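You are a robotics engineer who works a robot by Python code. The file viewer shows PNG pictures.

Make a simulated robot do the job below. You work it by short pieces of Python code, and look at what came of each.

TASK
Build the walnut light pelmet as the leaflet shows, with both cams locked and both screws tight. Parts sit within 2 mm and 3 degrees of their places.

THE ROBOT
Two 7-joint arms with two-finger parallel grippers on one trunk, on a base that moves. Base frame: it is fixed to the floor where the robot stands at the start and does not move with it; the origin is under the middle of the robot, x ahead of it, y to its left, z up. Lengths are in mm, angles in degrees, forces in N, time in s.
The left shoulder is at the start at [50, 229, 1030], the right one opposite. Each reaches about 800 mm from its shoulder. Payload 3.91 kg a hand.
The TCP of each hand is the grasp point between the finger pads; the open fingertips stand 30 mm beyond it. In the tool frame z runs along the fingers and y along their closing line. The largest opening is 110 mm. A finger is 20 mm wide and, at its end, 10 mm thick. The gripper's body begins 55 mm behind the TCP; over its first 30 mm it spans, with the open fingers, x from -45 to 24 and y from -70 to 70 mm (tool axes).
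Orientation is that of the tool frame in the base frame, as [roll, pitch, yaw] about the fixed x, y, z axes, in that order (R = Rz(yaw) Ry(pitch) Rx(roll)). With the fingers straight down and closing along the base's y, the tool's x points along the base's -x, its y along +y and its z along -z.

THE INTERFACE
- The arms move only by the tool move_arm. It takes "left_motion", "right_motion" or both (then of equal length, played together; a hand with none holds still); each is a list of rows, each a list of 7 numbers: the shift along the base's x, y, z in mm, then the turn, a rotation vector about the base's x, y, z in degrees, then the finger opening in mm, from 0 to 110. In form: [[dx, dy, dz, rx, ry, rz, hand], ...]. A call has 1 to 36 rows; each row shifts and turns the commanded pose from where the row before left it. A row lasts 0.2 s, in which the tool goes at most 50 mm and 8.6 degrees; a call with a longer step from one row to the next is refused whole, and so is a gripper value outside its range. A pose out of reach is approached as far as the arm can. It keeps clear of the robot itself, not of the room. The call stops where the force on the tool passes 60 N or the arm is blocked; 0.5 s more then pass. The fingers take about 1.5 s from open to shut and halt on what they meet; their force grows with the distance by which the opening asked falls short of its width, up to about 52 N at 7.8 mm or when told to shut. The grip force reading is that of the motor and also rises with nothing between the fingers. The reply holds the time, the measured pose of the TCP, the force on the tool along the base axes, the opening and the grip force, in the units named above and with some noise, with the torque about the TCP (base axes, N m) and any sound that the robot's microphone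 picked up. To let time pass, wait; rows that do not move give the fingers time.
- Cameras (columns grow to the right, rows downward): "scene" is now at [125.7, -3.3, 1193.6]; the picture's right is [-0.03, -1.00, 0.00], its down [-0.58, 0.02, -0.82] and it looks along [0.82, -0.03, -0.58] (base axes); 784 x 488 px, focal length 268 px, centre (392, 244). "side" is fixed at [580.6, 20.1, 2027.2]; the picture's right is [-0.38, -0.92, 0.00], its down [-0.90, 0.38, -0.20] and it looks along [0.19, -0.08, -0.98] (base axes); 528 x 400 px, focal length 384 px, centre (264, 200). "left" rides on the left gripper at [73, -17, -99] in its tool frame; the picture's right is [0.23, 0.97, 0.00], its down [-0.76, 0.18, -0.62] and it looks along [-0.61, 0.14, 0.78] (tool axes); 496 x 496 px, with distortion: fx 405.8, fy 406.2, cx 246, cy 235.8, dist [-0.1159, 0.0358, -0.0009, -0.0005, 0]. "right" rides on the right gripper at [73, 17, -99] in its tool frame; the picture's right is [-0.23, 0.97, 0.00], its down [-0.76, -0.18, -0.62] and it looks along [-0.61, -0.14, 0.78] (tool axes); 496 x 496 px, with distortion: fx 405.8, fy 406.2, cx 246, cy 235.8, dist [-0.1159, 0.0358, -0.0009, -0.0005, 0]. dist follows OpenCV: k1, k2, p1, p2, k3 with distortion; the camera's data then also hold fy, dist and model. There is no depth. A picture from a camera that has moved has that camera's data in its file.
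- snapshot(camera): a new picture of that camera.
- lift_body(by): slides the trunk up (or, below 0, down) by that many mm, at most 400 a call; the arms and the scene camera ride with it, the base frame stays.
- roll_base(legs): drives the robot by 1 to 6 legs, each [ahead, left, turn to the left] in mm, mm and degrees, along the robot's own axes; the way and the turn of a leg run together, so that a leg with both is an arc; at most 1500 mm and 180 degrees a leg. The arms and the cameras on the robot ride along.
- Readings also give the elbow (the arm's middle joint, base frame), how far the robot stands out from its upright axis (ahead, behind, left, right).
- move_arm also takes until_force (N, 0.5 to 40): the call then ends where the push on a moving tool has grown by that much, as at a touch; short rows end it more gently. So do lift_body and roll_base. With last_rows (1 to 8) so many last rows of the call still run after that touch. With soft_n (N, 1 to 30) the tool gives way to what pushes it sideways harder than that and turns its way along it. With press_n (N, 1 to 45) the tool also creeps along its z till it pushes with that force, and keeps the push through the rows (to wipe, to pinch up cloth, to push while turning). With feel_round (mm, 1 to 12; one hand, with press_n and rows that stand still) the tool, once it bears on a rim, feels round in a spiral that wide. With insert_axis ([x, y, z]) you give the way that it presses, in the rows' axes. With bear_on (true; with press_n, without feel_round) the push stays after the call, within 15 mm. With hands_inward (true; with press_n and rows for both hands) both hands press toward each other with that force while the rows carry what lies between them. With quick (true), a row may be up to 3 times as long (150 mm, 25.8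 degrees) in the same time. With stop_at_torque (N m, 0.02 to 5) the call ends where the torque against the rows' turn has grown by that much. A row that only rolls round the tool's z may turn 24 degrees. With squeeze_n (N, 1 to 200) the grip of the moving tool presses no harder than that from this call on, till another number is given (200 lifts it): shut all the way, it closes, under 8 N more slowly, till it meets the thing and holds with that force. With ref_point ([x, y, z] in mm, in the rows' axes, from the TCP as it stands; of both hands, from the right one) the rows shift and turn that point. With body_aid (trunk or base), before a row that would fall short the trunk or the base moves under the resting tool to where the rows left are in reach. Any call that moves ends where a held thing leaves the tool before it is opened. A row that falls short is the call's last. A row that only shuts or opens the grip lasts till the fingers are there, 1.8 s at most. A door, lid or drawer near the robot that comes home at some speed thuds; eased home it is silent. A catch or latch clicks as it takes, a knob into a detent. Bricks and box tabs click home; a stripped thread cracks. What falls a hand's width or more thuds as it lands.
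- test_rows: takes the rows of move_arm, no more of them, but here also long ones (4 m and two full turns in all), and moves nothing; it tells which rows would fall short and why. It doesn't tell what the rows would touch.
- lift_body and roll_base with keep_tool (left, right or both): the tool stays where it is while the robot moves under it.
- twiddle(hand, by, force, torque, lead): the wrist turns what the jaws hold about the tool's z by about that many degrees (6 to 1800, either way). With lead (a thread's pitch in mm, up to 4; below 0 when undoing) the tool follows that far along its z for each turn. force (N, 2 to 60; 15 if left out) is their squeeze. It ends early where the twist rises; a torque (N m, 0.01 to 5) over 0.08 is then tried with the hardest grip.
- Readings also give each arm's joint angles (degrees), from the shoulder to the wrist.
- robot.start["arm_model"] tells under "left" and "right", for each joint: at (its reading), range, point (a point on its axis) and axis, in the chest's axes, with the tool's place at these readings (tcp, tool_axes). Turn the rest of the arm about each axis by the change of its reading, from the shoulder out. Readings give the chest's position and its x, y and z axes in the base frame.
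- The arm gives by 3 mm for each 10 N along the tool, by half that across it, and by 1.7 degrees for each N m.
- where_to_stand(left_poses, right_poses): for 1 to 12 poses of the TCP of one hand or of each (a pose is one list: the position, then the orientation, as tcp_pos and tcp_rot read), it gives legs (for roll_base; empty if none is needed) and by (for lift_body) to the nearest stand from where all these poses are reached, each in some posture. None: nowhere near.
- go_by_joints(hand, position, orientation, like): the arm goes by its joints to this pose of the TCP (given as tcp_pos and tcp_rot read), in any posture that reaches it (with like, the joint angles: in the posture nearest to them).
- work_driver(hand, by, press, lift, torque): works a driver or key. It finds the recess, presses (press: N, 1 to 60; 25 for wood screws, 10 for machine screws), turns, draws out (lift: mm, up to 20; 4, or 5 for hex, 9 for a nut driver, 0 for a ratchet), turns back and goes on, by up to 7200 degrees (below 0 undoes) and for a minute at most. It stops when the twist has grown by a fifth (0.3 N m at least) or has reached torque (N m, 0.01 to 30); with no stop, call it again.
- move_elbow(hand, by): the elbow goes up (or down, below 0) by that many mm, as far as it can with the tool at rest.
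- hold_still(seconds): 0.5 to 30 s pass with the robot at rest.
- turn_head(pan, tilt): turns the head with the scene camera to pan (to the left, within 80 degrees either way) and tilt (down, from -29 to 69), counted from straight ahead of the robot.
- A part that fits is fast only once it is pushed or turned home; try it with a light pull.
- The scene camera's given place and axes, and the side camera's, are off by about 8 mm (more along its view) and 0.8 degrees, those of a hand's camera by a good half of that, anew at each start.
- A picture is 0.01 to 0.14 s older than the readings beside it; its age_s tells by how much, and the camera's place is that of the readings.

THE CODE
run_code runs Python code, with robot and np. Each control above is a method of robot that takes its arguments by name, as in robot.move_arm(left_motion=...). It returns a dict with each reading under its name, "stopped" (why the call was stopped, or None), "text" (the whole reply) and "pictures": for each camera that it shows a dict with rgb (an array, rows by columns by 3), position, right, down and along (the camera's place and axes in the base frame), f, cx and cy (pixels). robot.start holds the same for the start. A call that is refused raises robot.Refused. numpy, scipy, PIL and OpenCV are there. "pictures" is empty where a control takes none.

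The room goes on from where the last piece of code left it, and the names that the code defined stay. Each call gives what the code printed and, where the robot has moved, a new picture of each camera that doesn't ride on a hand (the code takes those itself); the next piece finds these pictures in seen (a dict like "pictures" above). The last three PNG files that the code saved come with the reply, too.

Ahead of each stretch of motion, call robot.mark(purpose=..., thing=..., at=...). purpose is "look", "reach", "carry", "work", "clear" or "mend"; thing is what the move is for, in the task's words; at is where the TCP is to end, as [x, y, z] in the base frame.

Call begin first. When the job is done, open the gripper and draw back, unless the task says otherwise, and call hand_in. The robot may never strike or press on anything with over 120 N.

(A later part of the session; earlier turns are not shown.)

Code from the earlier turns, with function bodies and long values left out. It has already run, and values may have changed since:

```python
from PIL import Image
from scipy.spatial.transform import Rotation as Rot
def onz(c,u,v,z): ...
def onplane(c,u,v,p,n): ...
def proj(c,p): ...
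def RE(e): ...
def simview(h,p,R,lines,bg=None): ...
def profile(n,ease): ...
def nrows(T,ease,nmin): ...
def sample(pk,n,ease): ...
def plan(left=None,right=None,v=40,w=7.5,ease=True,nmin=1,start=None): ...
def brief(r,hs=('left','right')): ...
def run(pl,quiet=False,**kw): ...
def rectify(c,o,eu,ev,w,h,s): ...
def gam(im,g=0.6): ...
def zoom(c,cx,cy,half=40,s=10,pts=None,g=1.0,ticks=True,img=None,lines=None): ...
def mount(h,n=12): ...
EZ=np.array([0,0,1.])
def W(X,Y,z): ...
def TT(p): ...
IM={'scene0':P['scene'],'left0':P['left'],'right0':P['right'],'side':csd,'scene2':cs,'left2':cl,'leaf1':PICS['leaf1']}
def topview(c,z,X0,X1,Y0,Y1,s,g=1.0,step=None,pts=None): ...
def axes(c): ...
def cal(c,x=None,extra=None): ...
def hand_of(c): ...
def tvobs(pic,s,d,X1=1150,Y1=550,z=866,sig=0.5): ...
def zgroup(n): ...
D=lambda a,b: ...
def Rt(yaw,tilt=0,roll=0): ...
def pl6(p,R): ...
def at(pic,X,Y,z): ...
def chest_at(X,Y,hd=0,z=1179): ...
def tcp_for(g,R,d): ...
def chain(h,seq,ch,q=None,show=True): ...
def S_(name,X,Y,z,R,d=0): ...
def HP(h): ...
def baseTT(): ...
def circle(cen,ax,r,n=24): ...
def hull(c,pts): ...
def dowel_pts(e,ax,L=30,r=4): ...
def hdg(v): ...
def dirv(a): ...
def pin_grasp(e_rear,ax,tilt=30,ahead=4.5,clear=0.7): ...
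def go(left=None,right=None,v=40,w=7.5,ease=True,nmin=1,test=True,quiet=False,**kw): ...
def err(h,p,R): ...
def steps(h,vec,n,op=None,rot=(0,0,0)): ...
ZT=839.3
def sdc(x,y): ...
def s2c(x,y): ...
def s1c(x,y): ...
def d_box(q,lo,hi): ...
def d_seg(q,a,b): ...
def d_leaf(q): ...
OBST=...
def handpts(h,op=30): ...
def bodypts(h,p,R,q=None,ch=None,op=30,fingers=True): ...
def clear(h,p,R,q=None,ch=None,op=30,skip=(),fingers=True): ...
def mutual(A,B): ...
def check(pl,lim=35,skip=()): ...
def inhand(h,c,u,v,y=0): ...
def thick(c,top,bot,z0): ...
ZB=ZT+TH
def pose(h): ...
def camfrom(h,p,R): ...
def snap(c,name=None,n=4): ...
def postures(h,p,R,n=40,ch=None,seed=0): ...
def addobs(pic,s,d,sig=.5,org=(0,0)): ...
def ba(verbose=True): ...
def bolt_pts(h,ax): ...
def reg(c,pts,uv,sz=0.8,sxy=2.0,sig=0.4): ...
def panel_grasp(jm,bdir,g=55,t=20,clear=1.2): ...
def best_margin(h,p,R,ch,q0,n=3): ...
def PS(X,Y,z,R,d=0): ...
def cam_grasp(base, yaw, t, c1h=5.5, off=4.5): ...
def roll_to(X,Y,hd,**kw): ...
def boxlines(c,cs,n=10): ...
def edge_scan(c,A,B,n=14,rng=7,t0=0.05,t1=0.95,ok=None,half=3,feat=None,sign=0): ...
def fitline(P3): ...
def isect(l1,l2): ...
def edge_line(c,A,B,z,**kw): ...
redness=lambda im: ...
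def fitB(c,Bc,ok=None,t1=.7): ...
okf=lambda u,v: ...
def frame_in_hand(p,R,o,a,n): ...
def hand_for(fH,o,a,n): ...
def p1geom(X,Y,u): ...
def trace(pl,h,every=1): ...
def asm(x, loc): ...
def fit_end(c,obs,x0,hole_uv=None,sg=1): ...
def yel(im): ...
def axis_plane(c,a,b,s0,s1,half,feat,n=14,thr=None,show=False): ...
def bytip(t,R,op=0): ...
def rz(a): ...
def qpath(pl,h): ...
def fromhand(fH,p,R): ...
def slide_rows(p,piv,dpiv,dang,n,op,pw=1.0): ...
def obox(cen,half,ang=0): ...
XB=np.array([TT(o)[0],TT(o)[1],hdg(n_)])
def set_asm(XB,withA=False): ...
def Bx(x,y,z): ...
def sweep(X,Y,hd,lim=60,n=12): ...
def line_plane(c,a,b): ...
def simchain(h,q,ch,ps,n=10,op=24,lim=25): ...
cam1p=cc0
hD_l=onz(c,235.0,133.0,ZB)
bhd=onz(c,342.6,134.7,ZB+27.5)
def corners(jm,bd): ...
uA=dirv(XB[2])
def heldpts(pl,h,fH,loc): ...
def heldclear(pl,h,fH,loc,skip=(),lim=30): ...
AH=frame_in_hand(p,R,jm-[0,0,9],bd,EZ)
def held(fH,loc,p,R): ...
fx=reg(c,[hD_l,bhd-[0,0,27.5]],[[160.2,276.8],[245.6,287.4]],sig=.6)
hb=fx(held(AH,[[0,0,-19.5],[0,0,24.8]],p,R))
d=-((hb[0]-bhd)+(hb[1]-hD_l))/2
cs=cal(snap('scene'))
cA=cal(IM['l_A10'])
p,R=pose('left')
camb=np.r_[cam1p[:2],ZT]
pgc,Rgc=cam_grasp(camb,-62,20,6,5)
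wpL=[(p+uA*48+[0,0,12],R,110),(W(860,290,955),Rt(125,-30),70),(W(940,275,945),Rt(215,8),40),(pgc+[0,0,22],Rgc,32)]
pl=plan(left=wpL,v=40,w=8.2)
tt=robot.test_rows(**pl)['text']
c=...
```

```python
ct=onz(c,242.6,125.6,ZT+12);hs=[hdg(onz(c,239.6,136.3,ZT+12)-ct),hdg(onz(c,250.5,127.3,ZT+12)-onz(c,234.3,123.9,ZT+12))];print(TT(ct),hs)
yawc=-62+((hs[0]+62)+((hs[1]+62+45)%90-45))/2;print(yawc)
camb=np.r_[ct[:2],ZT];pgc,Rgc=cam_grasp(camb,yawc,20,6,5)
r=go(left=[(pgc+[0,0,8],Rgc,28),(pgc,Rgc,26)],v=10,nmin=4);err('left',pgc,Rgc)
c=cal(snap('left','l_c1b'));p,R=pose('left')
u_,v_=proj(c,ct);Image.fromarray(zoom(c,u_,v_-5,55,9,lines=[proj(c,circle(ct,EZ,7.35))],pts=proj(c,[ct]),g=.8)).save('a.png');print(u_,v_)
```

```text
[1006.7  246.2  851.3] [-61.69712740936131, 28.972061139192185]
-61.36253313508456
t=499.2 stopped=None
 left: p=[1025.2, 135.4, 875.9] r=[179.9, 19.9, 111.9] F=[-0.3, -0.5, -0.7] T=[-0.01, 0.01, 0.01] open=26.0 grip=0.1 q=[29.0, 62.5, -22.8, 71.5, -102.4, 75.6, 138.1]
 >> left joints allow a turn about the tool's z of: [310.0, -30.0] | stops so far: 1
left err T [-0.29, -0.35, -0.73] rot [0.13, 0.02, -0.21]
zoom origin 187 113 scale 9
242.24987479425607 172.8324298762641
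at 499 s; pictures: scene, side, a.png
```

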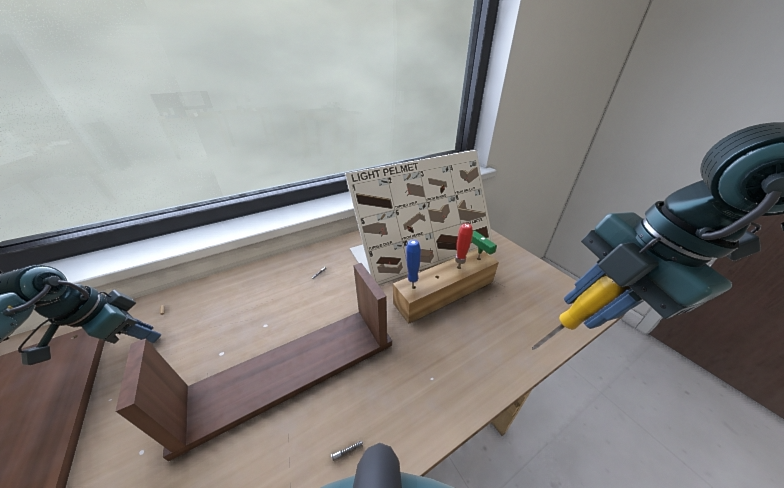

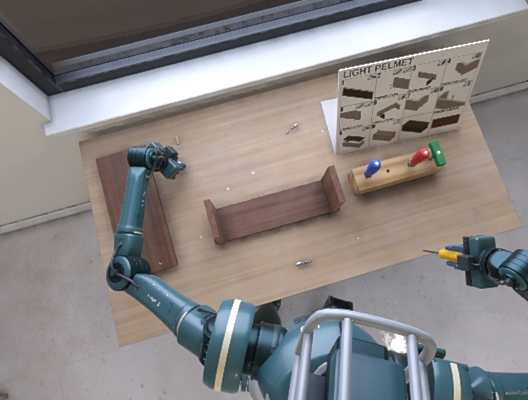

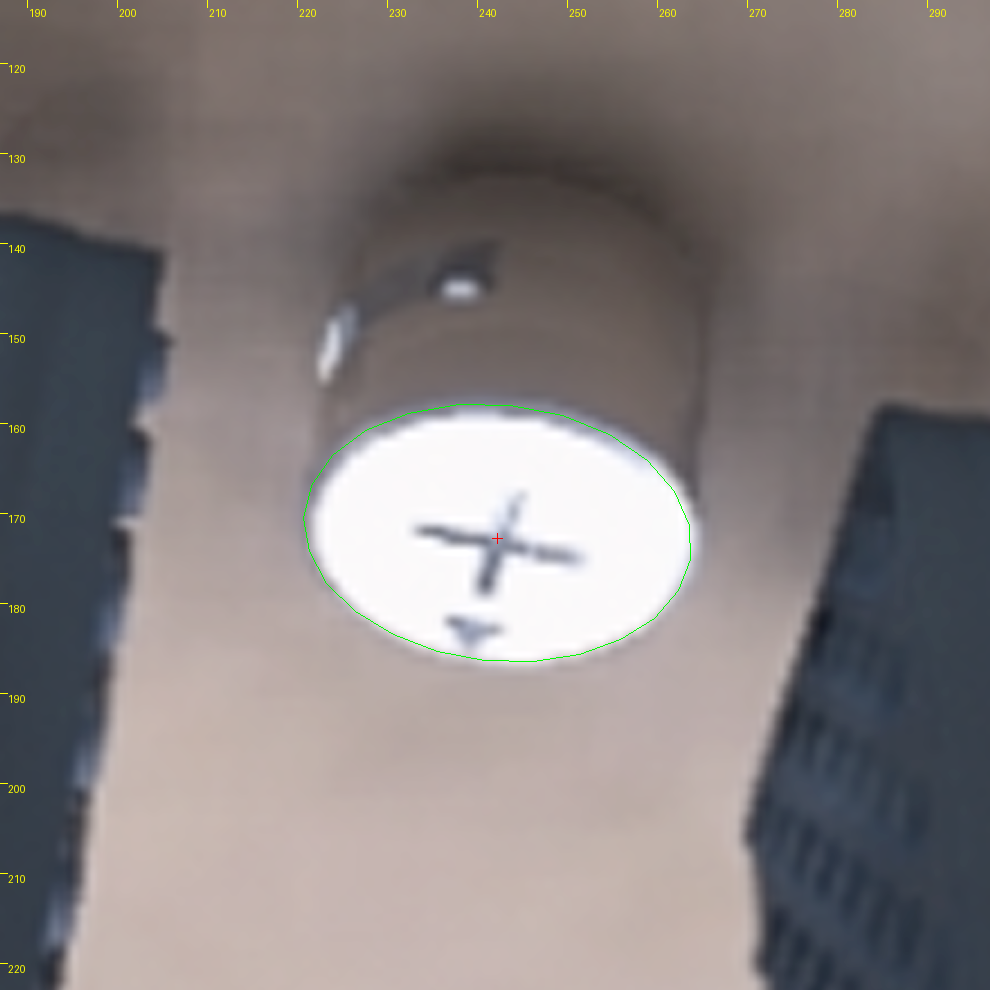

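```python
r=run({'left_motion':[[0,0,.5,0,0,0,26]]+steps('left',[0,0,0],2,0)},squeeze_n=30)
c=cal(snap('left','l_c1c'));p,R=pose('left')
u_,v_=proj(c,ct);Image.fromarray(zoom(c,u_,v_-5,55,9,lines=[proj(c,circle(ct,EZ,7.35))],pts=proj(c,[ct]),g=.8)).save('a.png');print(u_,v_)
holeA=np.r_[bhd[:2],ZB+24.3]+uA*9;print(TT(holeA),TT(onplane(cA,270.8,256.9,holeA,uA)))
CH=frame_in_hand(p,R,ct,-EZ,dirv(yawc));print(CH[0])
pC,RC=hand_for(CH,holeA+uA*(12+22),-uA,-EZ)
wpL=[(p+[0,0,35],R,0),(W(940,275,945),Rt(215,8),0),(W(850,285,945),Rt(120,-28),0),(pC+W(10,8,22),Rt(93,-62),0),(pC,RC,0)]
pl=plan(left=wpL,v=40,w=8.2);check(pl,30);print(qpath(pl,'left'));tt=robot.test_rows(**pl)['text'];print(tt)
```

```text
t=500.5 stopped=None
 left: p=[1026.7, 134.6, 876.7] r=[179.9, 19.8, 111.9] F=[0.6, 0.4, -1.3] T=[0.0, 0.01, 0.01] open=12.4 grip=30.4 q=[29.2, 62.5, -22.8, 71.4, -102.4, 75.7, 138.0]
 >> left joints allow a turn about the tool's z of: [310.0, -30.0] | stops so far: 1
zoom origin 187 112 scale 9
242.38448705945922 171.90223939180123
[758.5 182.6 881.6] [757.3 182.6 881.3]
[ 3.6  0.4 25.1]
32 rows; near: {('left', 'table'): (17, 1), ('left', 'front'): (24, 32), ('left', 'top'): (14, 32), ('left', 'A'): (27, 32)} end q {'left': [75, 102, -126, 100, 1, 57, -138]}
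{'err': np.float64(0.0), 'minq6': 35, 'maxstep': 17, 'margin': 15, 'end': [75, 102, -126, 100, 1, 57, -138]}
every row is in reach
at 501 s; pictures: scene, side, a.png
```

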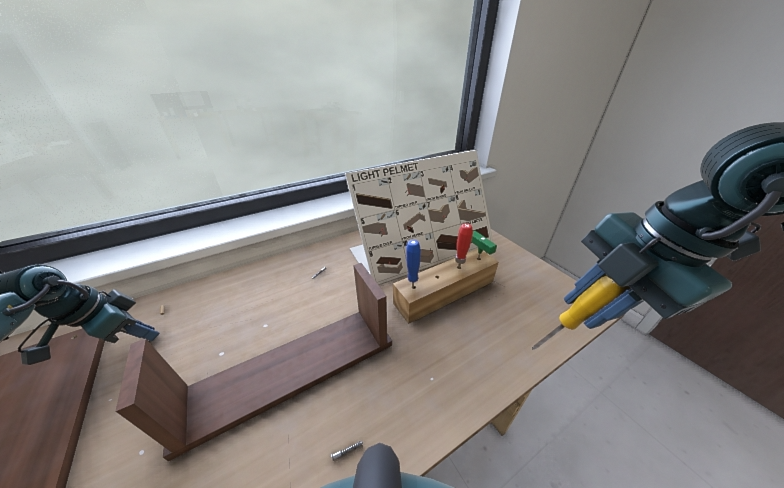

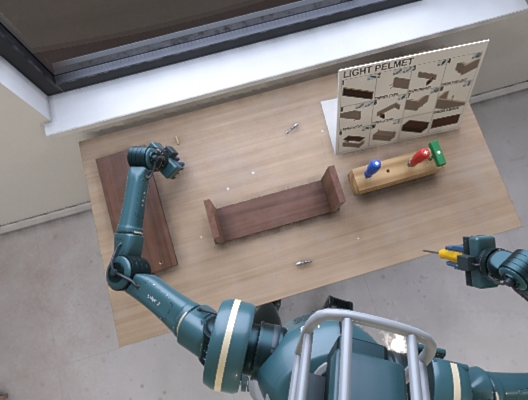

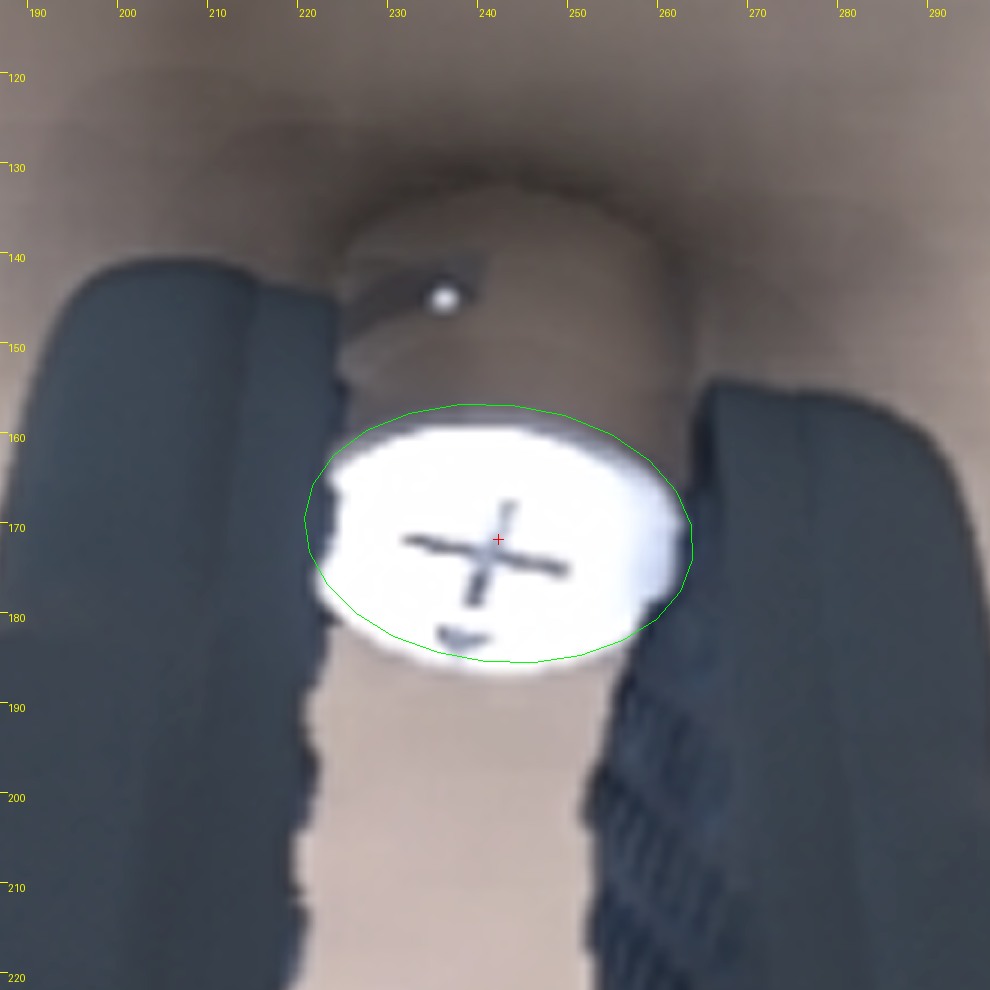

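```python
ct=onz(c,241.1,173.6,ZT+12);yawc2=hdg(onz(c,250.2,175.4,ZT+12)-onz(c,232.1,171.8,ZT+12))-90;print(yawc2)
CH=frame_in_hand(p,R,ct,-EZ,dirv((yawc+yawc2)/2));print(CH[0])
holeA=holeA+W(-.6,0,0)
pC,RC=hand_for(CH,holeA+uA*(12+22),-uA,-EZ)
wpL=[(p+[0,0,35],R,0),(W(940,275,945),Rt(215,8),0),(W(850,285,945),Rt(120,-28),0),(pC+W(10,8,22),Rt(93,-62),0),(pC,RC,0)]
pl=plan(left=wpL,v=40,w=8.2)
robot.mark(purpose="carry",thing="second cam",at=[float(x) for x in pC-uA*27])
r=run(pl);err('left',pC,RC);c=cal(snap('left','l_c1d'));p,R=pose('left')
o_,a_,n_=fromhand(CH,p,R)
Image.fromarray(zoom(c,248,125,(150,85),4,lines=[proj(c,circle(holeA,uA,7.5)),proj(c,circle(o_,a_,7.35)),proj(c,circle(o_+a_*12,a_,7.35))],g=.7)).save('a.png')
u_,v_=proj(c,holeA);Image.fromarray(zoom(c,u_,v_,30,14,lines=[proj(c,circle(holeA,uA,7.5))],pts=[[u_,v_]],g=.55)).save('b.png');print(u_,v_)
```

```text
-61.45748851638807
[ 2.7  0.1 25.4]
t=507.2 stopped=None
 left: p=[779.1, 155.3, 887.3] r=[179.2, -69.8, -95.9] F=[-0.2, -0.2, -0.3] T=[0.0, -0.02, 0.0] open=12.4 grip=30.8 q=[72.3, 101.7, -123.2, 100.5, 1.3, 56.7, -137.4]
 >> left joints allow a turn about the tool's z of: [50.0, -320.0] | stops so far: 1
left err T [-1.47, 0.76, 0.84] rot [0.34, 0.35, 0.01]
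zoom origin 98 40 scale 4
zoom origin 214 76 scale 14
244.14993225204742 106.13040690525864
at 507 s; pictures: scene, side, a.png, b.png
```

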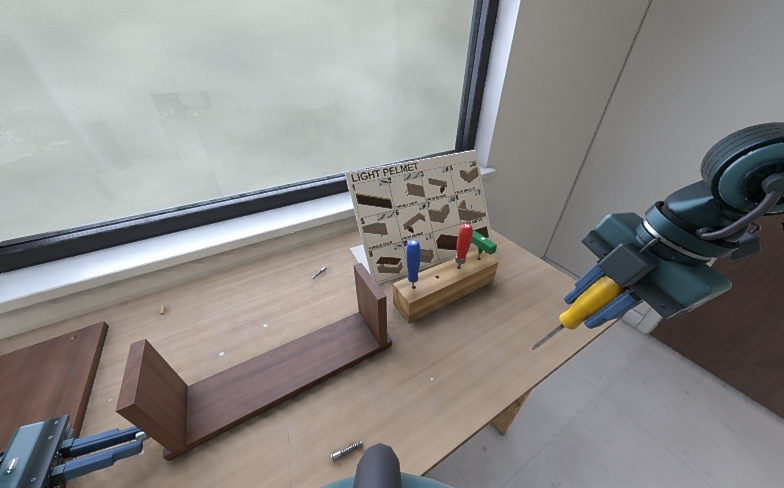

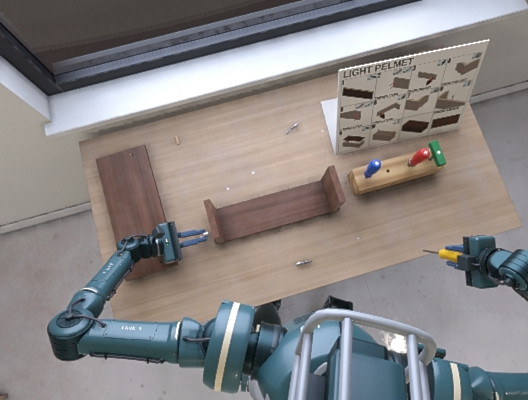

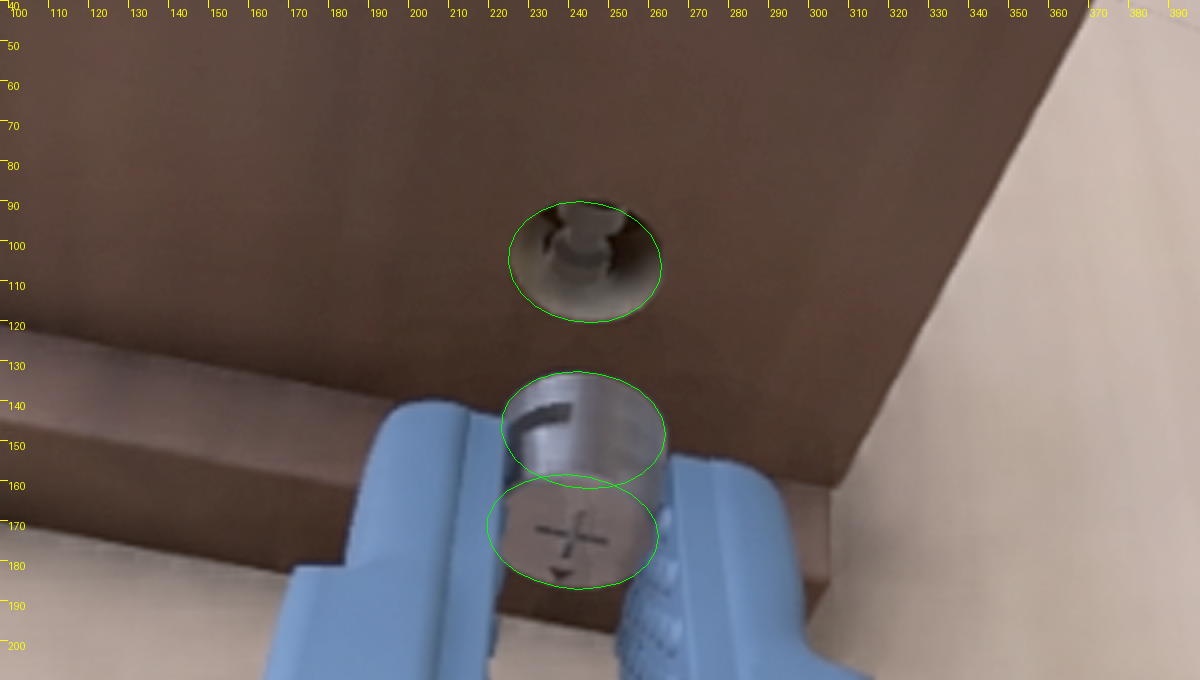

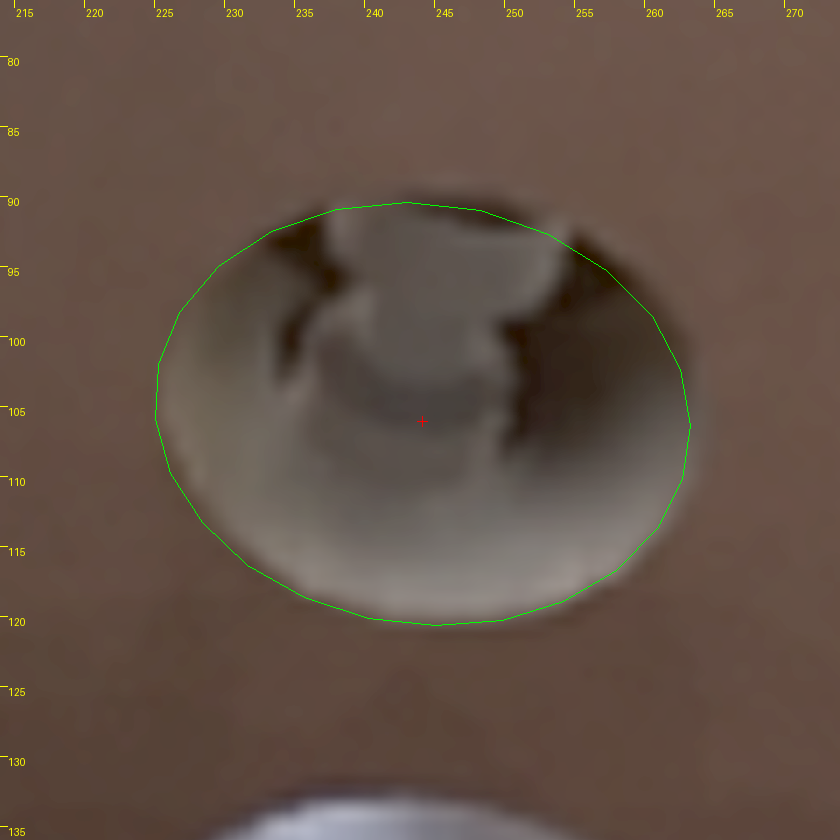

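```python
holeA=onplane(c,244.9,105.9,holeA,uA);cornA=onplane(c,306.2,162.3,holeA,uA);print(TT(holeA),TT(cornA))
pC,RC=hand_for(CH,holeA+uA*(12+2.5),-uA,-EZ)
r=go(left=[(pC,RC,0)],v=10,nmin=3);err('left',pC,RC)
c=cal(snap('left','l_c1e'));p,R=pose('left');o_,a_,n_=fromhand(CH,p,R)
Image.fromarray(zoom(c,270,160,(70,50),9,lines=[proj(c,circle(holeA,uA,7.6))],pts=proj(c,[cornA,o_]),g=.6)).save('a.png');print(proj(c,[cornA,holeA]))
```

```text
[757.6 182.6 881.8] [724.2 182.7 858.3]
t=508.1 stopped=None
 left: p=[778.8, 133.0, 889.1] r=[-179.6, -70.0, -97.3] F=[-0.1, 0.7, -0.7] T=[-0.01, 0.0, 0.04] open=12.4 grip=30.8 q=[72.5, 100.1, -123.1, 102.9, 2.4, 53.1, -137.9]
 >> left joints allow a turn about the tool's z of: [50.0, -320.0] | stops so far: 1
left err T [0.36, -1.11, 0.84] rot [0.16, -0.09, -0.1]
zoom origin 200 110 scale 9
[[310.5 201.2]
 [244.5 146.8]]
at 508 s; pictures: scene, side, a.png
```

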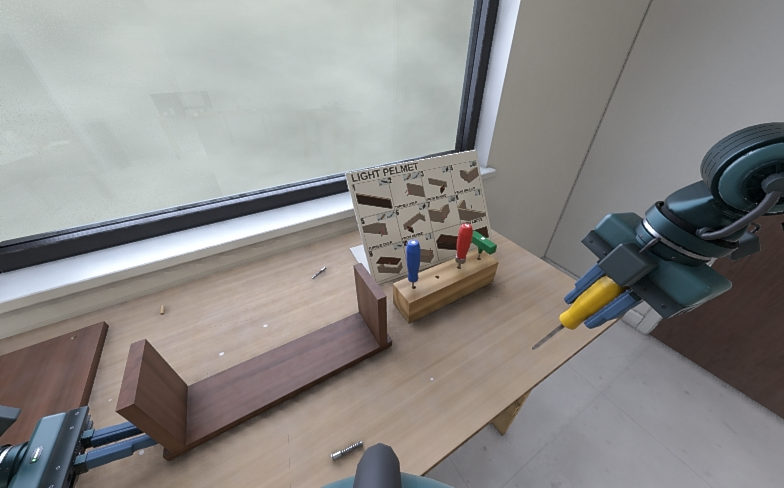

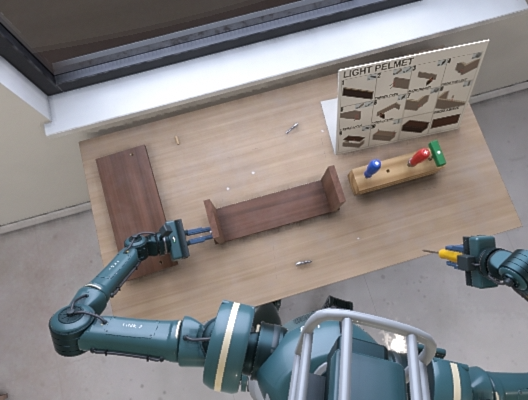

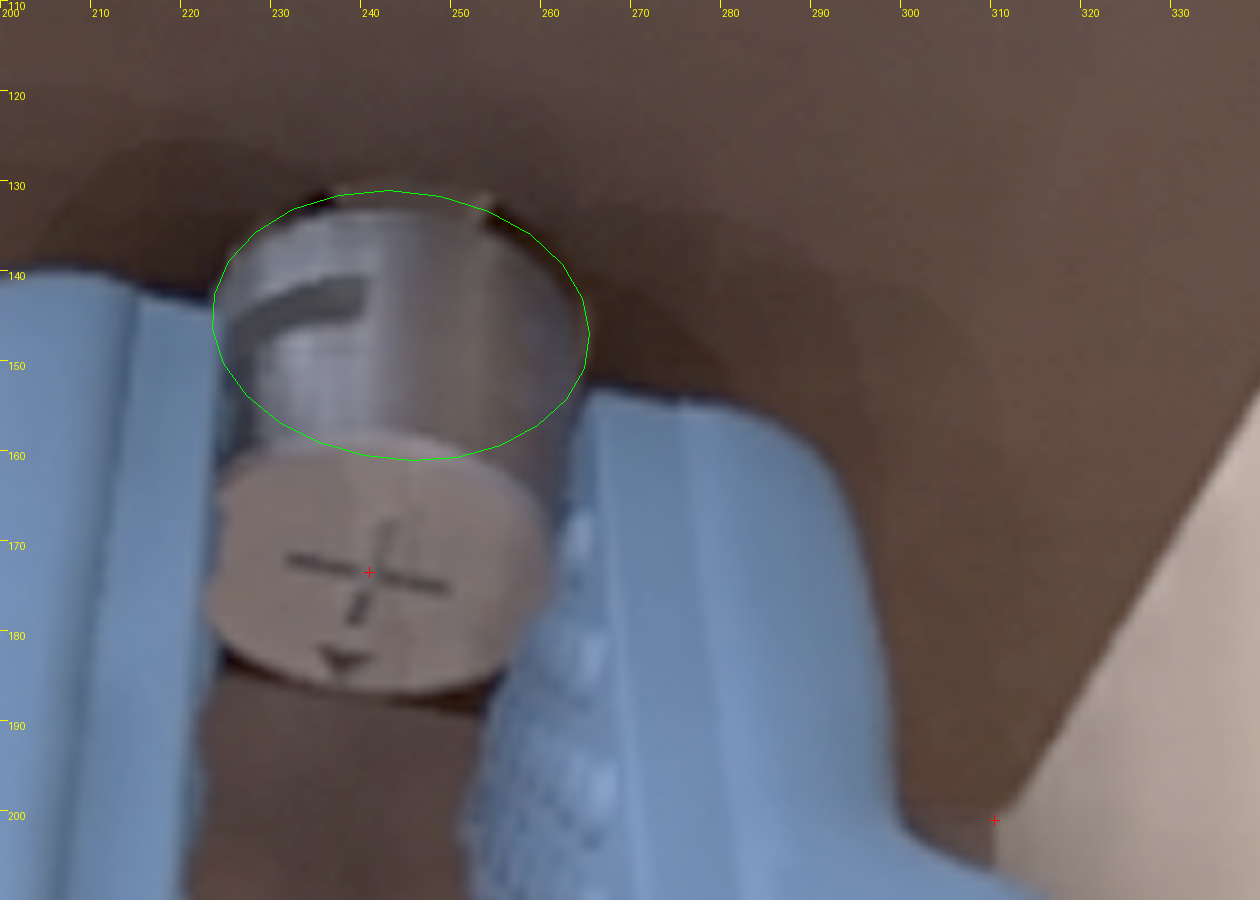

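```python
fx=reg(c,[cornA],[[311.6,200.6]]);fr=fx(o_+a_*12);d=holeA-fr;gap=-(d@uA);d=d+uA*gap;print('gap',gap,TT(d),'pad corner behind front',(fx(p+R.apply([10,0,30]))-fr)@uA)
robot.mark(purpose="work",thing="second cam into its bore",at=[float(x) for x in p-uA*7])
r=run({'left_motion':steps('left',d,1,0)+steps('left',-uA*(gap+5.0),6,0)},until_force=4)
c=cal(snap('left','l_c1f'));p,R=pose('left');o_,a_,n_=fromhand(CH,p,R);print('depth',-(fx(o_+a_*12)-holeA)@uA)
Image.fromarray(zoom(c,270,170,(70,50),9,lines=[proj(c,circle(holeA,uA,7.6))],pts=proj(c,[cornA,o_]),g=.6)).save('a.png');print(proj(c,[cornA,holeA]))
```

```text
reg [0.43, 0.32, -0.07] [0.0, -0.01, 0.0] res [-0.  0.]
gap 1.7496635763868869 [-0.8  0.  -0.6] pad corner behind front 5.201873726344208
t=509.7 stopped=stopped in row 5 (left hand): the force on the tool changed by as much as was asked; the commanded pose now lies on the row's line, as far along as the tool got
 left: p=[777.7, 131.3, 886.0] r=[-179.6, -70.0, -97.3] F=[0.0, 0.3, 0.5] T=[-0.03, 0.01, 0.01] open=12.4 grip=30.5 q=[72.4, 99.9, -123.2, 103.0, 2.7, 52.8, -138.3]
 >> left joints allow a turn about the tool's z of: [50.0, -320.0] | stops so far: 1 | stopped in row 5 (left hand): the force on the tool changed by as much as was asked; the commanded pose now lies on the row's line, as far along as the tool got
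depth 0.044998998134121206
zoom origin 200 120 scale 9
[[310.5 201.8]
 [243.3 146.4]]
at 510 s; pictures: scene, side, a.png
```

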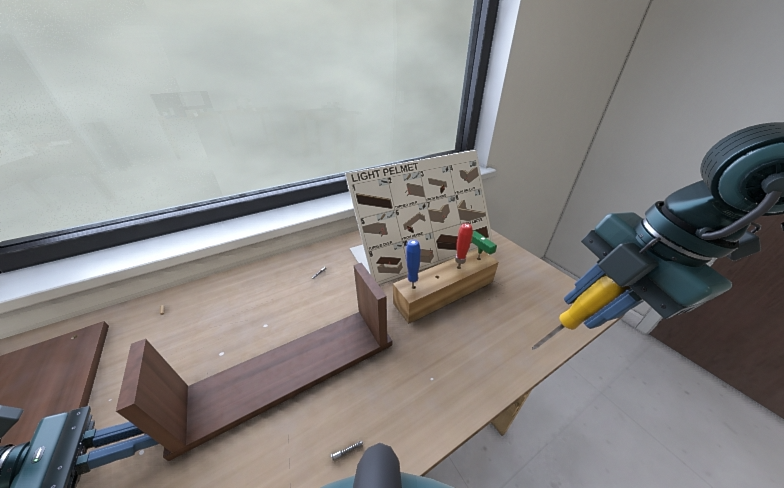

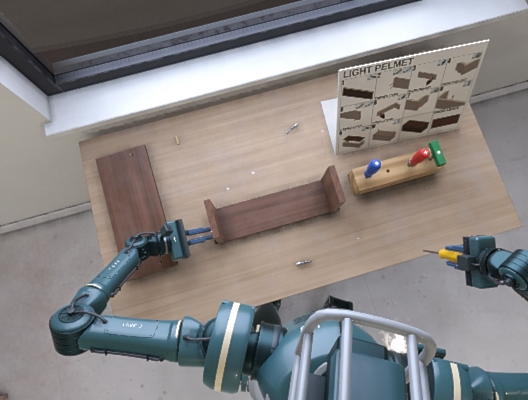

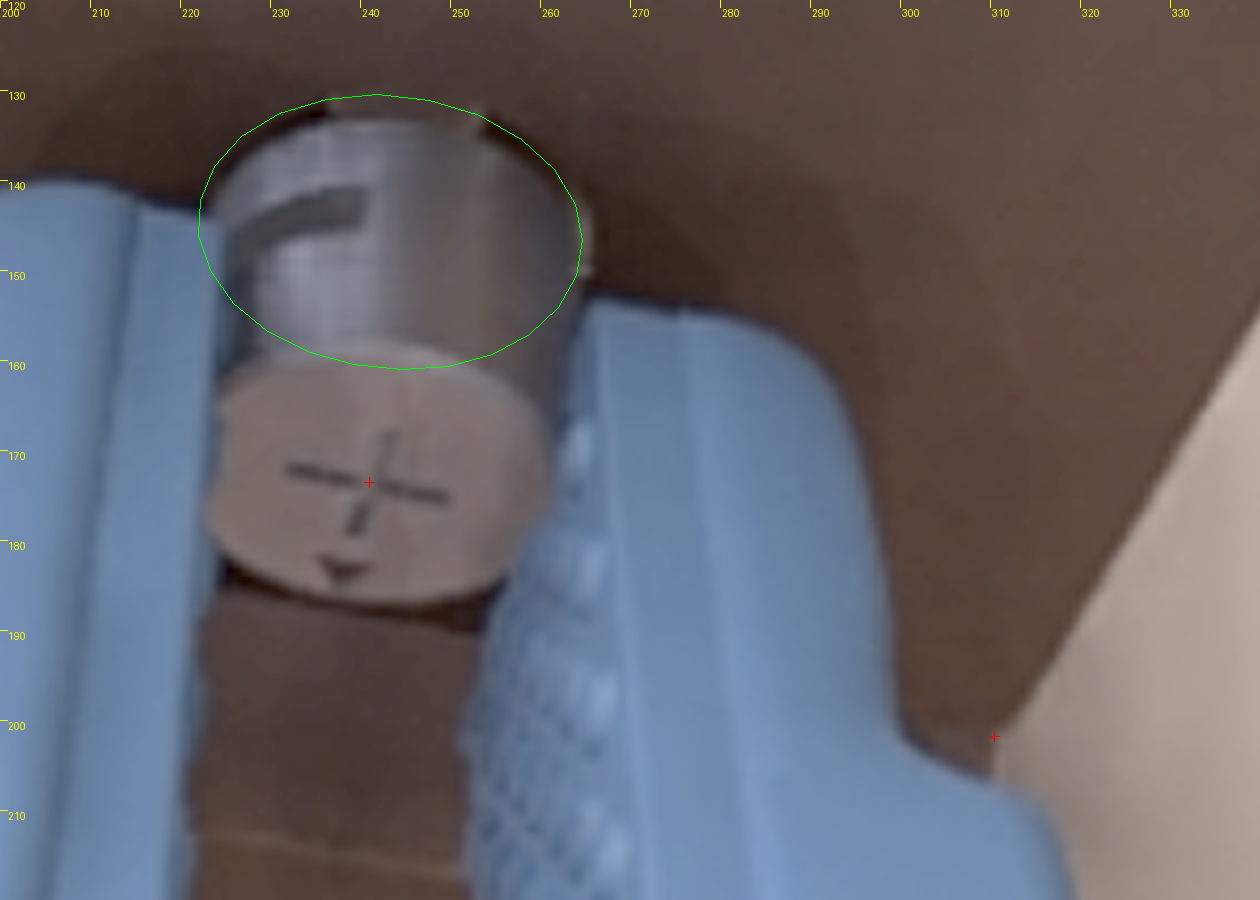

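```python
r=run({'left_motion':steps('left',W(-.15,0,.85),1,0)+steps('left',-uA*5.3,5,0)},until_force=5)
c=cal(snap('left','l_c1g'));p,R=pose('left');o_,a_,n_=fromhand(CH,p,R);print('depth',-(fx(o_+a_*12)-holeA)@uA)
Image.fromarray(zoom(c,270,170,(70,50),9,lines=[proj(c,circle(holeA,uA,7.6))],pts=proj(c,[cornA,o_]),g=.6)).save('a.png');print(proj(c,[cornA,holeA]))
```

```text
t=511.4 stopped=None
 left: p=[777.8, 126.5, 887.9] r=[-179.6, -70.1, -96.9] F=[0.5, 1.8, 0.1] T=[0.05, 0.03, 0.09] open=12.4 grip=30.5 q=[72.4, 99.9, -122.9, 103.8, 2.7, 51.8, -138.0]
 >> left joints allow a turn about the tool's z of: [50.0, -320.0] | stops so far: 1
depth 4.743579869389251
zoom origin 200 120 scale 9
[[312.8 213.6]
 [245.4 159.4]]
at 511 s; pictures: scene, side, a.png
```

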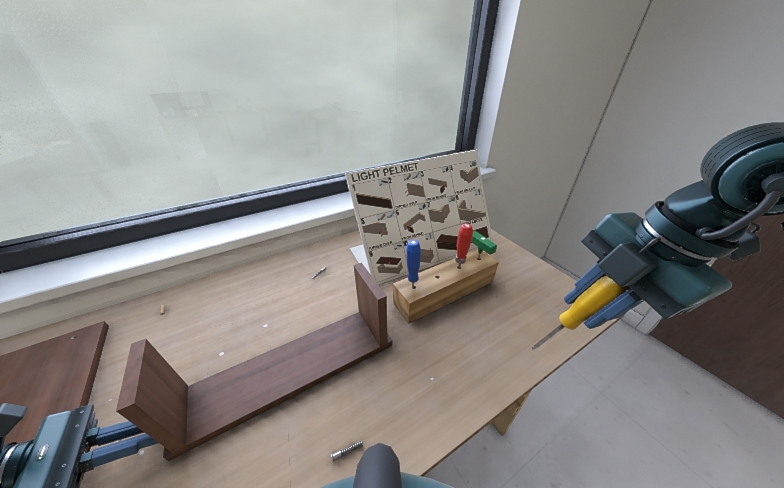

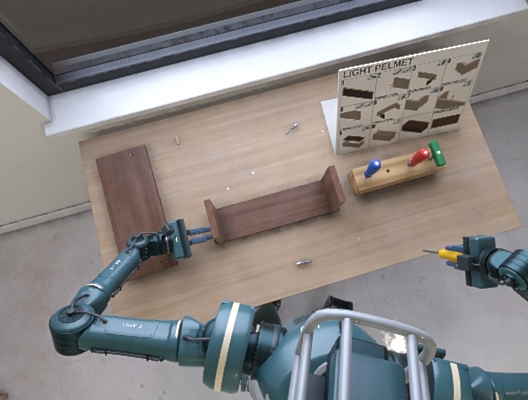

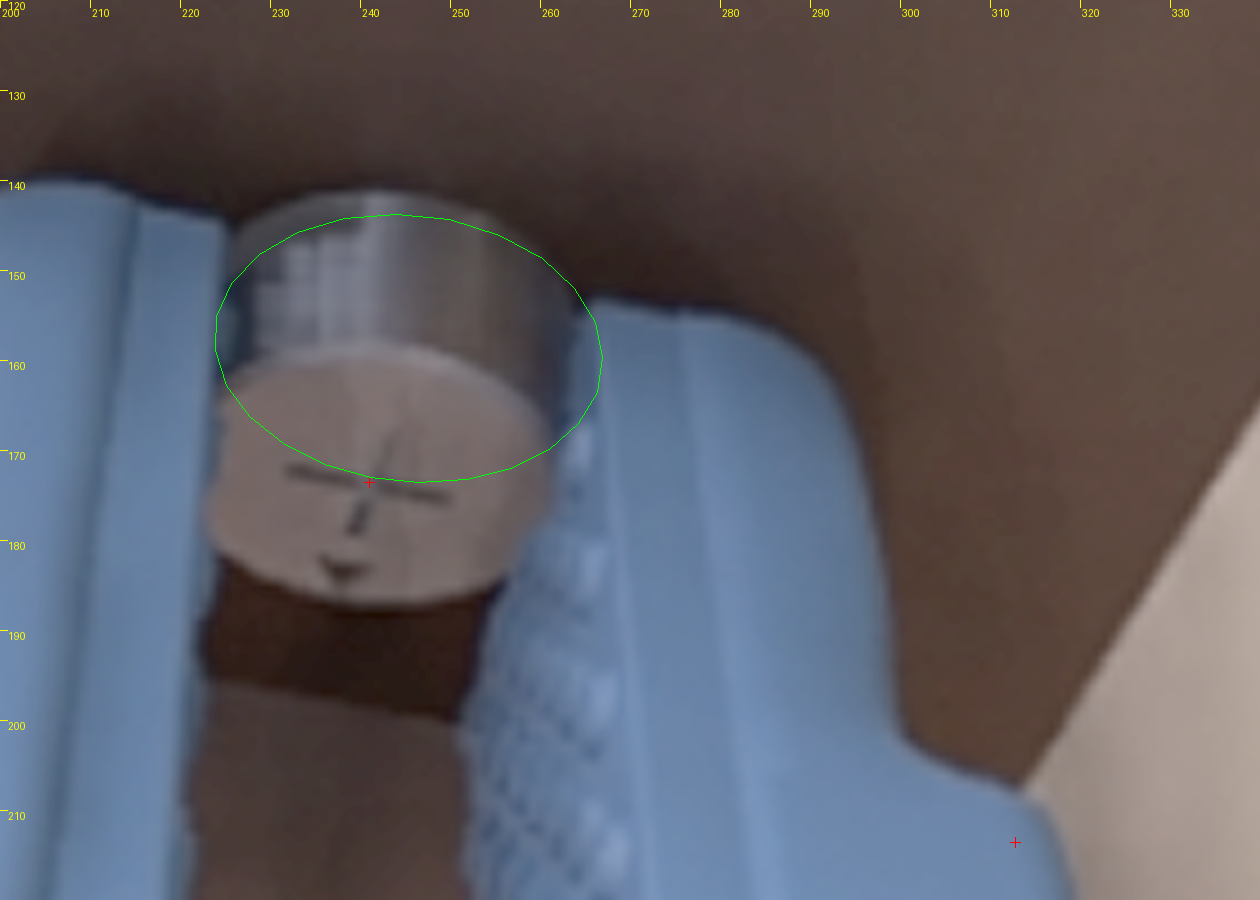

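```python
r=run({'left_motion':steps('left',-uA*.8,1,0)+steps('left',[0,0,0],1,22)},squeeze_n=200,quiet=True)
r=run({'left_motion':steps('left',uA*11,2,22)+steps('left',[0,0,-4.5],1,10)+steps('left',[0,0,0],1,0)},quiet=True)
c=cal(snap('left','l_c1h'));p,R=pose('left');print('edge',TT(p+R.apply([10,0,30])-holeA))
Image.fromarray(zoom(c,270,150,(70,50),7,lines=[proj(c,circle(holeA,uA,7.6))],pts=proj(c,[cornA]),g=.6)).save('a.png')
```

```text
edge [ 0.5 10.3  0.7]
zoom origin 200 100 scale 7
at 514 s; pictures: scene, side, a.png
```

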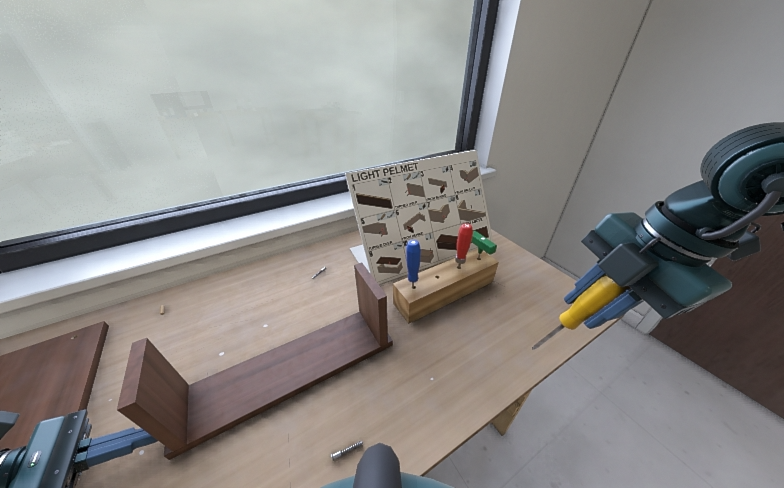

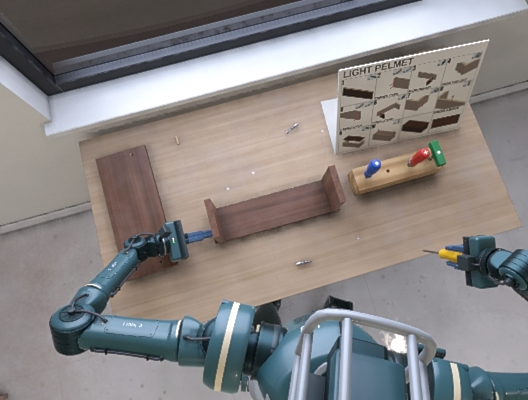

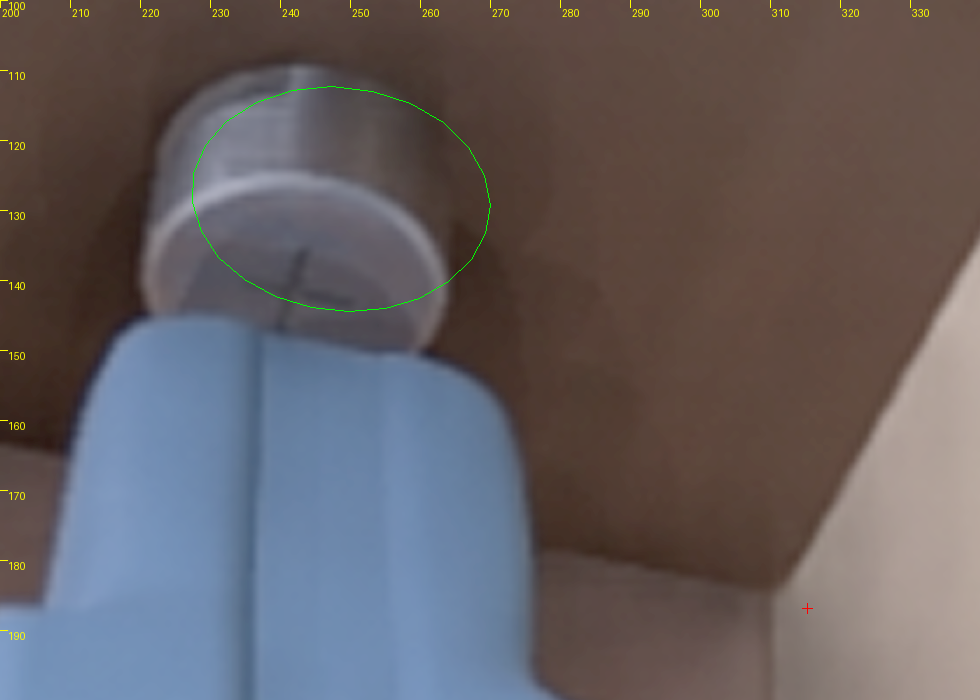

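```python
r=run({'left_motion':steps('left',-uA*13.5+W(1,0,0),9,0)},until_force=12)
c=cal(snap('left','l_c1i'));p,R=pose('left');print('edge',TT(p+R.apply([10,0,30])-holeA))
Image.fromarray(zoom(c,270,165,(70,50),7,lines=[proj(c,circle(holeA,uA,7.6))],pts=proj(c,[cornA]),g=.6)).save('a.png')
```

```text
t=516.1 stopped=None
 left: p=[775.3, 124.2, 882.8] r=[-178.8, -70.3, -97.6] F=[-0.7, 3.0, 0.5] T=[-0.03, -0.01, -0.01] open=0.0 grip=35.7 q=[72.0, 98.8, -123.6, 103.6, 4.4, 51.2, -139.9]
 >> left joints allow a turn about the tool's z of: [40.0, -320.0] | stops so far: 1
edge [-0.5 -3.4  0.6]
zoom origin 200 115 scale 7
at 516 s; pictures: scene, side, a.png
```

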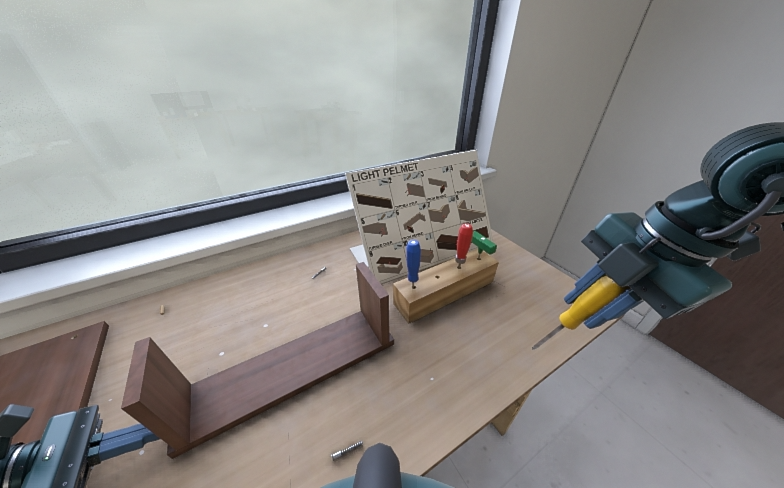

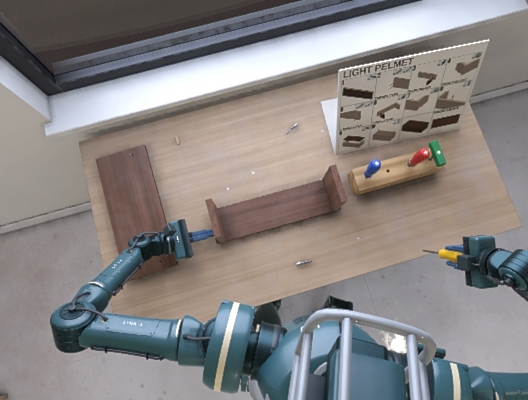

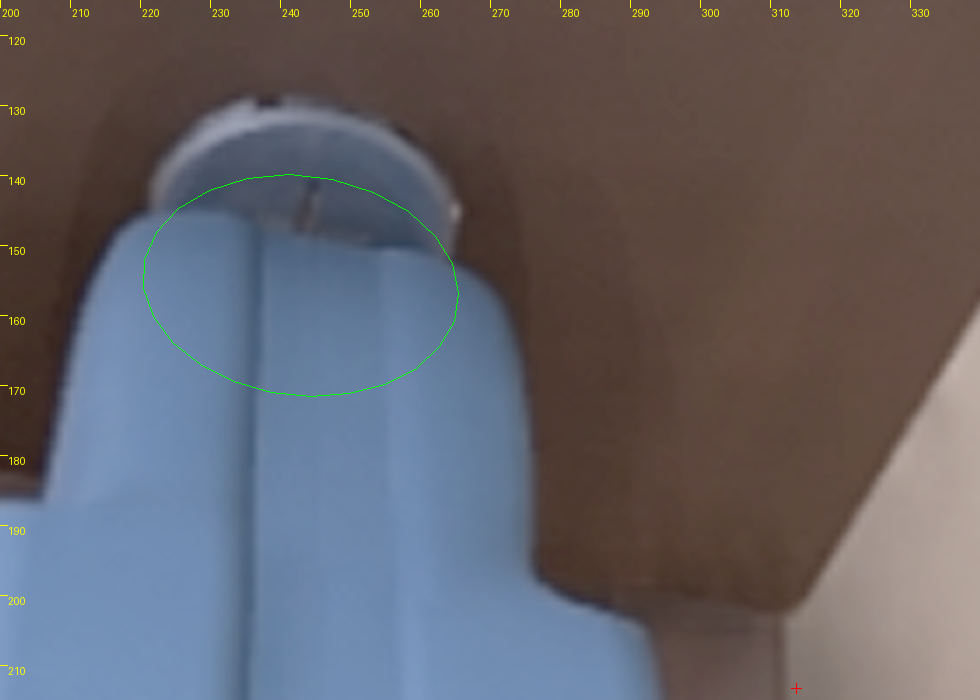

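```python
fx=reg(c,[cornA],[[312.8,202.6]],sxy=6);sh=cornA-fx(cornA);print('assembly shift',TT(sh))
XB[:2]+=TT(sh)[:2]*[0,1];set_asm(XB,True)
G=(235,-100,-20);ch=chest_at(*G)
piv=W(XB[0]-53.5,XB[1],ZT);pF=W(XB[0]+16,XB[1],ZB+141.5-22);RF=Rt(180,10)
def flip_pose(a,slide=90,pF=pF,RF=RF,ax=dirv(90)):
    Q=Rot.from_rotvec(-ax*np.radians(a));s=a/90;return piv+Q.apply(pF-piv)+np.cross(ax,EZ)*slide*s+[0,0,2.5*np.sin(np.pi*s)],Q*RF
e,m,q=best_margin('left',pF+[0,0,60],RF,ch,np.array([80,10,-80,50,-90,90,70.]));print(e,m,np.round(q))
simchain('left',q,ch,[('h',(pF+[0,0,60],RF)),('grip',(pF,RF))]+[(str(a),flip_pose(a)) for a in (30,60,90)]+[('up',(W(690,-150,1010),Rt(150,-45))),('front',(W(805,-10,921),Rt(90,0))),('mid',(W(740,20,945),Rt(150,0))),('lock',(W(674,-53,921),Rt(225,0)))],op=30,lim=0)
p,R=pose('left')
wpL=[(p+uA*28+[0,0,6],R,0),(W(790,250,1010),Rt(105,-45),20),(W(830,120,1075),Rt(140,-10),40),(W(850,-70,1062),Rt(168,8),46)]
pl=plan(left=wpL,v=42,w=8.2);check(pl,40);print(qpath(pl,'left'));tt=robot.test_rows(**pl)['text'];print(tt)
```

```text
reg [-0.34, 5.19, -0.07] [0.01, -0.0, -0.0] res [-0.  0.]
assembly shift [ 0.3 -5.2  0.1]
0.002132547491340464 24.240387515884706 [ 103.   16. -106.   59.  -64.   91.   60.]
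grip err 0.0 margin 25 minq6 85 [97, 16, -108, 60, -67, 85, 60] elbow [667, 60, 1212] {}
30 err 0.0 margin 31 minq6 71 [110, 22, -116, 98, -94, 71, 96] elbow [657, 94, 1272] {}
60 err 0.0 margin 21 minq6 70 [110, 10, -126, 116, -127, 84, 135] elbow [649, 32, 1273] {}
90 err 0.0 margin 4 minq6 86 [94, -10, -143, 107, -146, 111, 157] elbow [624, -67, 1182] {}
up err 0.0 margin 4 minq6 50 [133, 22, -143, 133, -139, 50, 122] elbow [608, 118, 1365] {}
front err 0.0 margin 0 minq6 33 [113, 39, -139, 89, -68, 58, -34] elbow [644, 193, 1263] {}
mid err 0.0 margin 0 minq6 55 [126, 47, -147, 108, -73, 57, 34] elbow [611, 240, 1294] {}
lock err 0.0 margin 0 minq6 46 [124, 32, -147, 117, -75, 46, 129] elbow [632, 164, 1315] {}
17 rows; near: {('left', 'table'): (22, 1), ('left', 'front'): (12, 1), ('left', 'top'): (15, 1), ('left', 'A'): (10, 8)} end q {'left': [-66, 147, 66, 85, -62, 85, 62]}
{'err': np.float64(10.6), 'minq6': 24, 'maxstep': 19, 'margin': 0, 'end': [-66, 147, 66, 85, -62, 85, 62]}
left hand would fall short: row 17 (row 17: joint 1, 2 at its end (1 is at the shoulder); short by 12.0 mm and 2.0 degrees; another posture of the arm reaches the last pose; with body_aid the robot looks for a place from which the rows are in reach)
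at 516 s; pictures: scene, side
```

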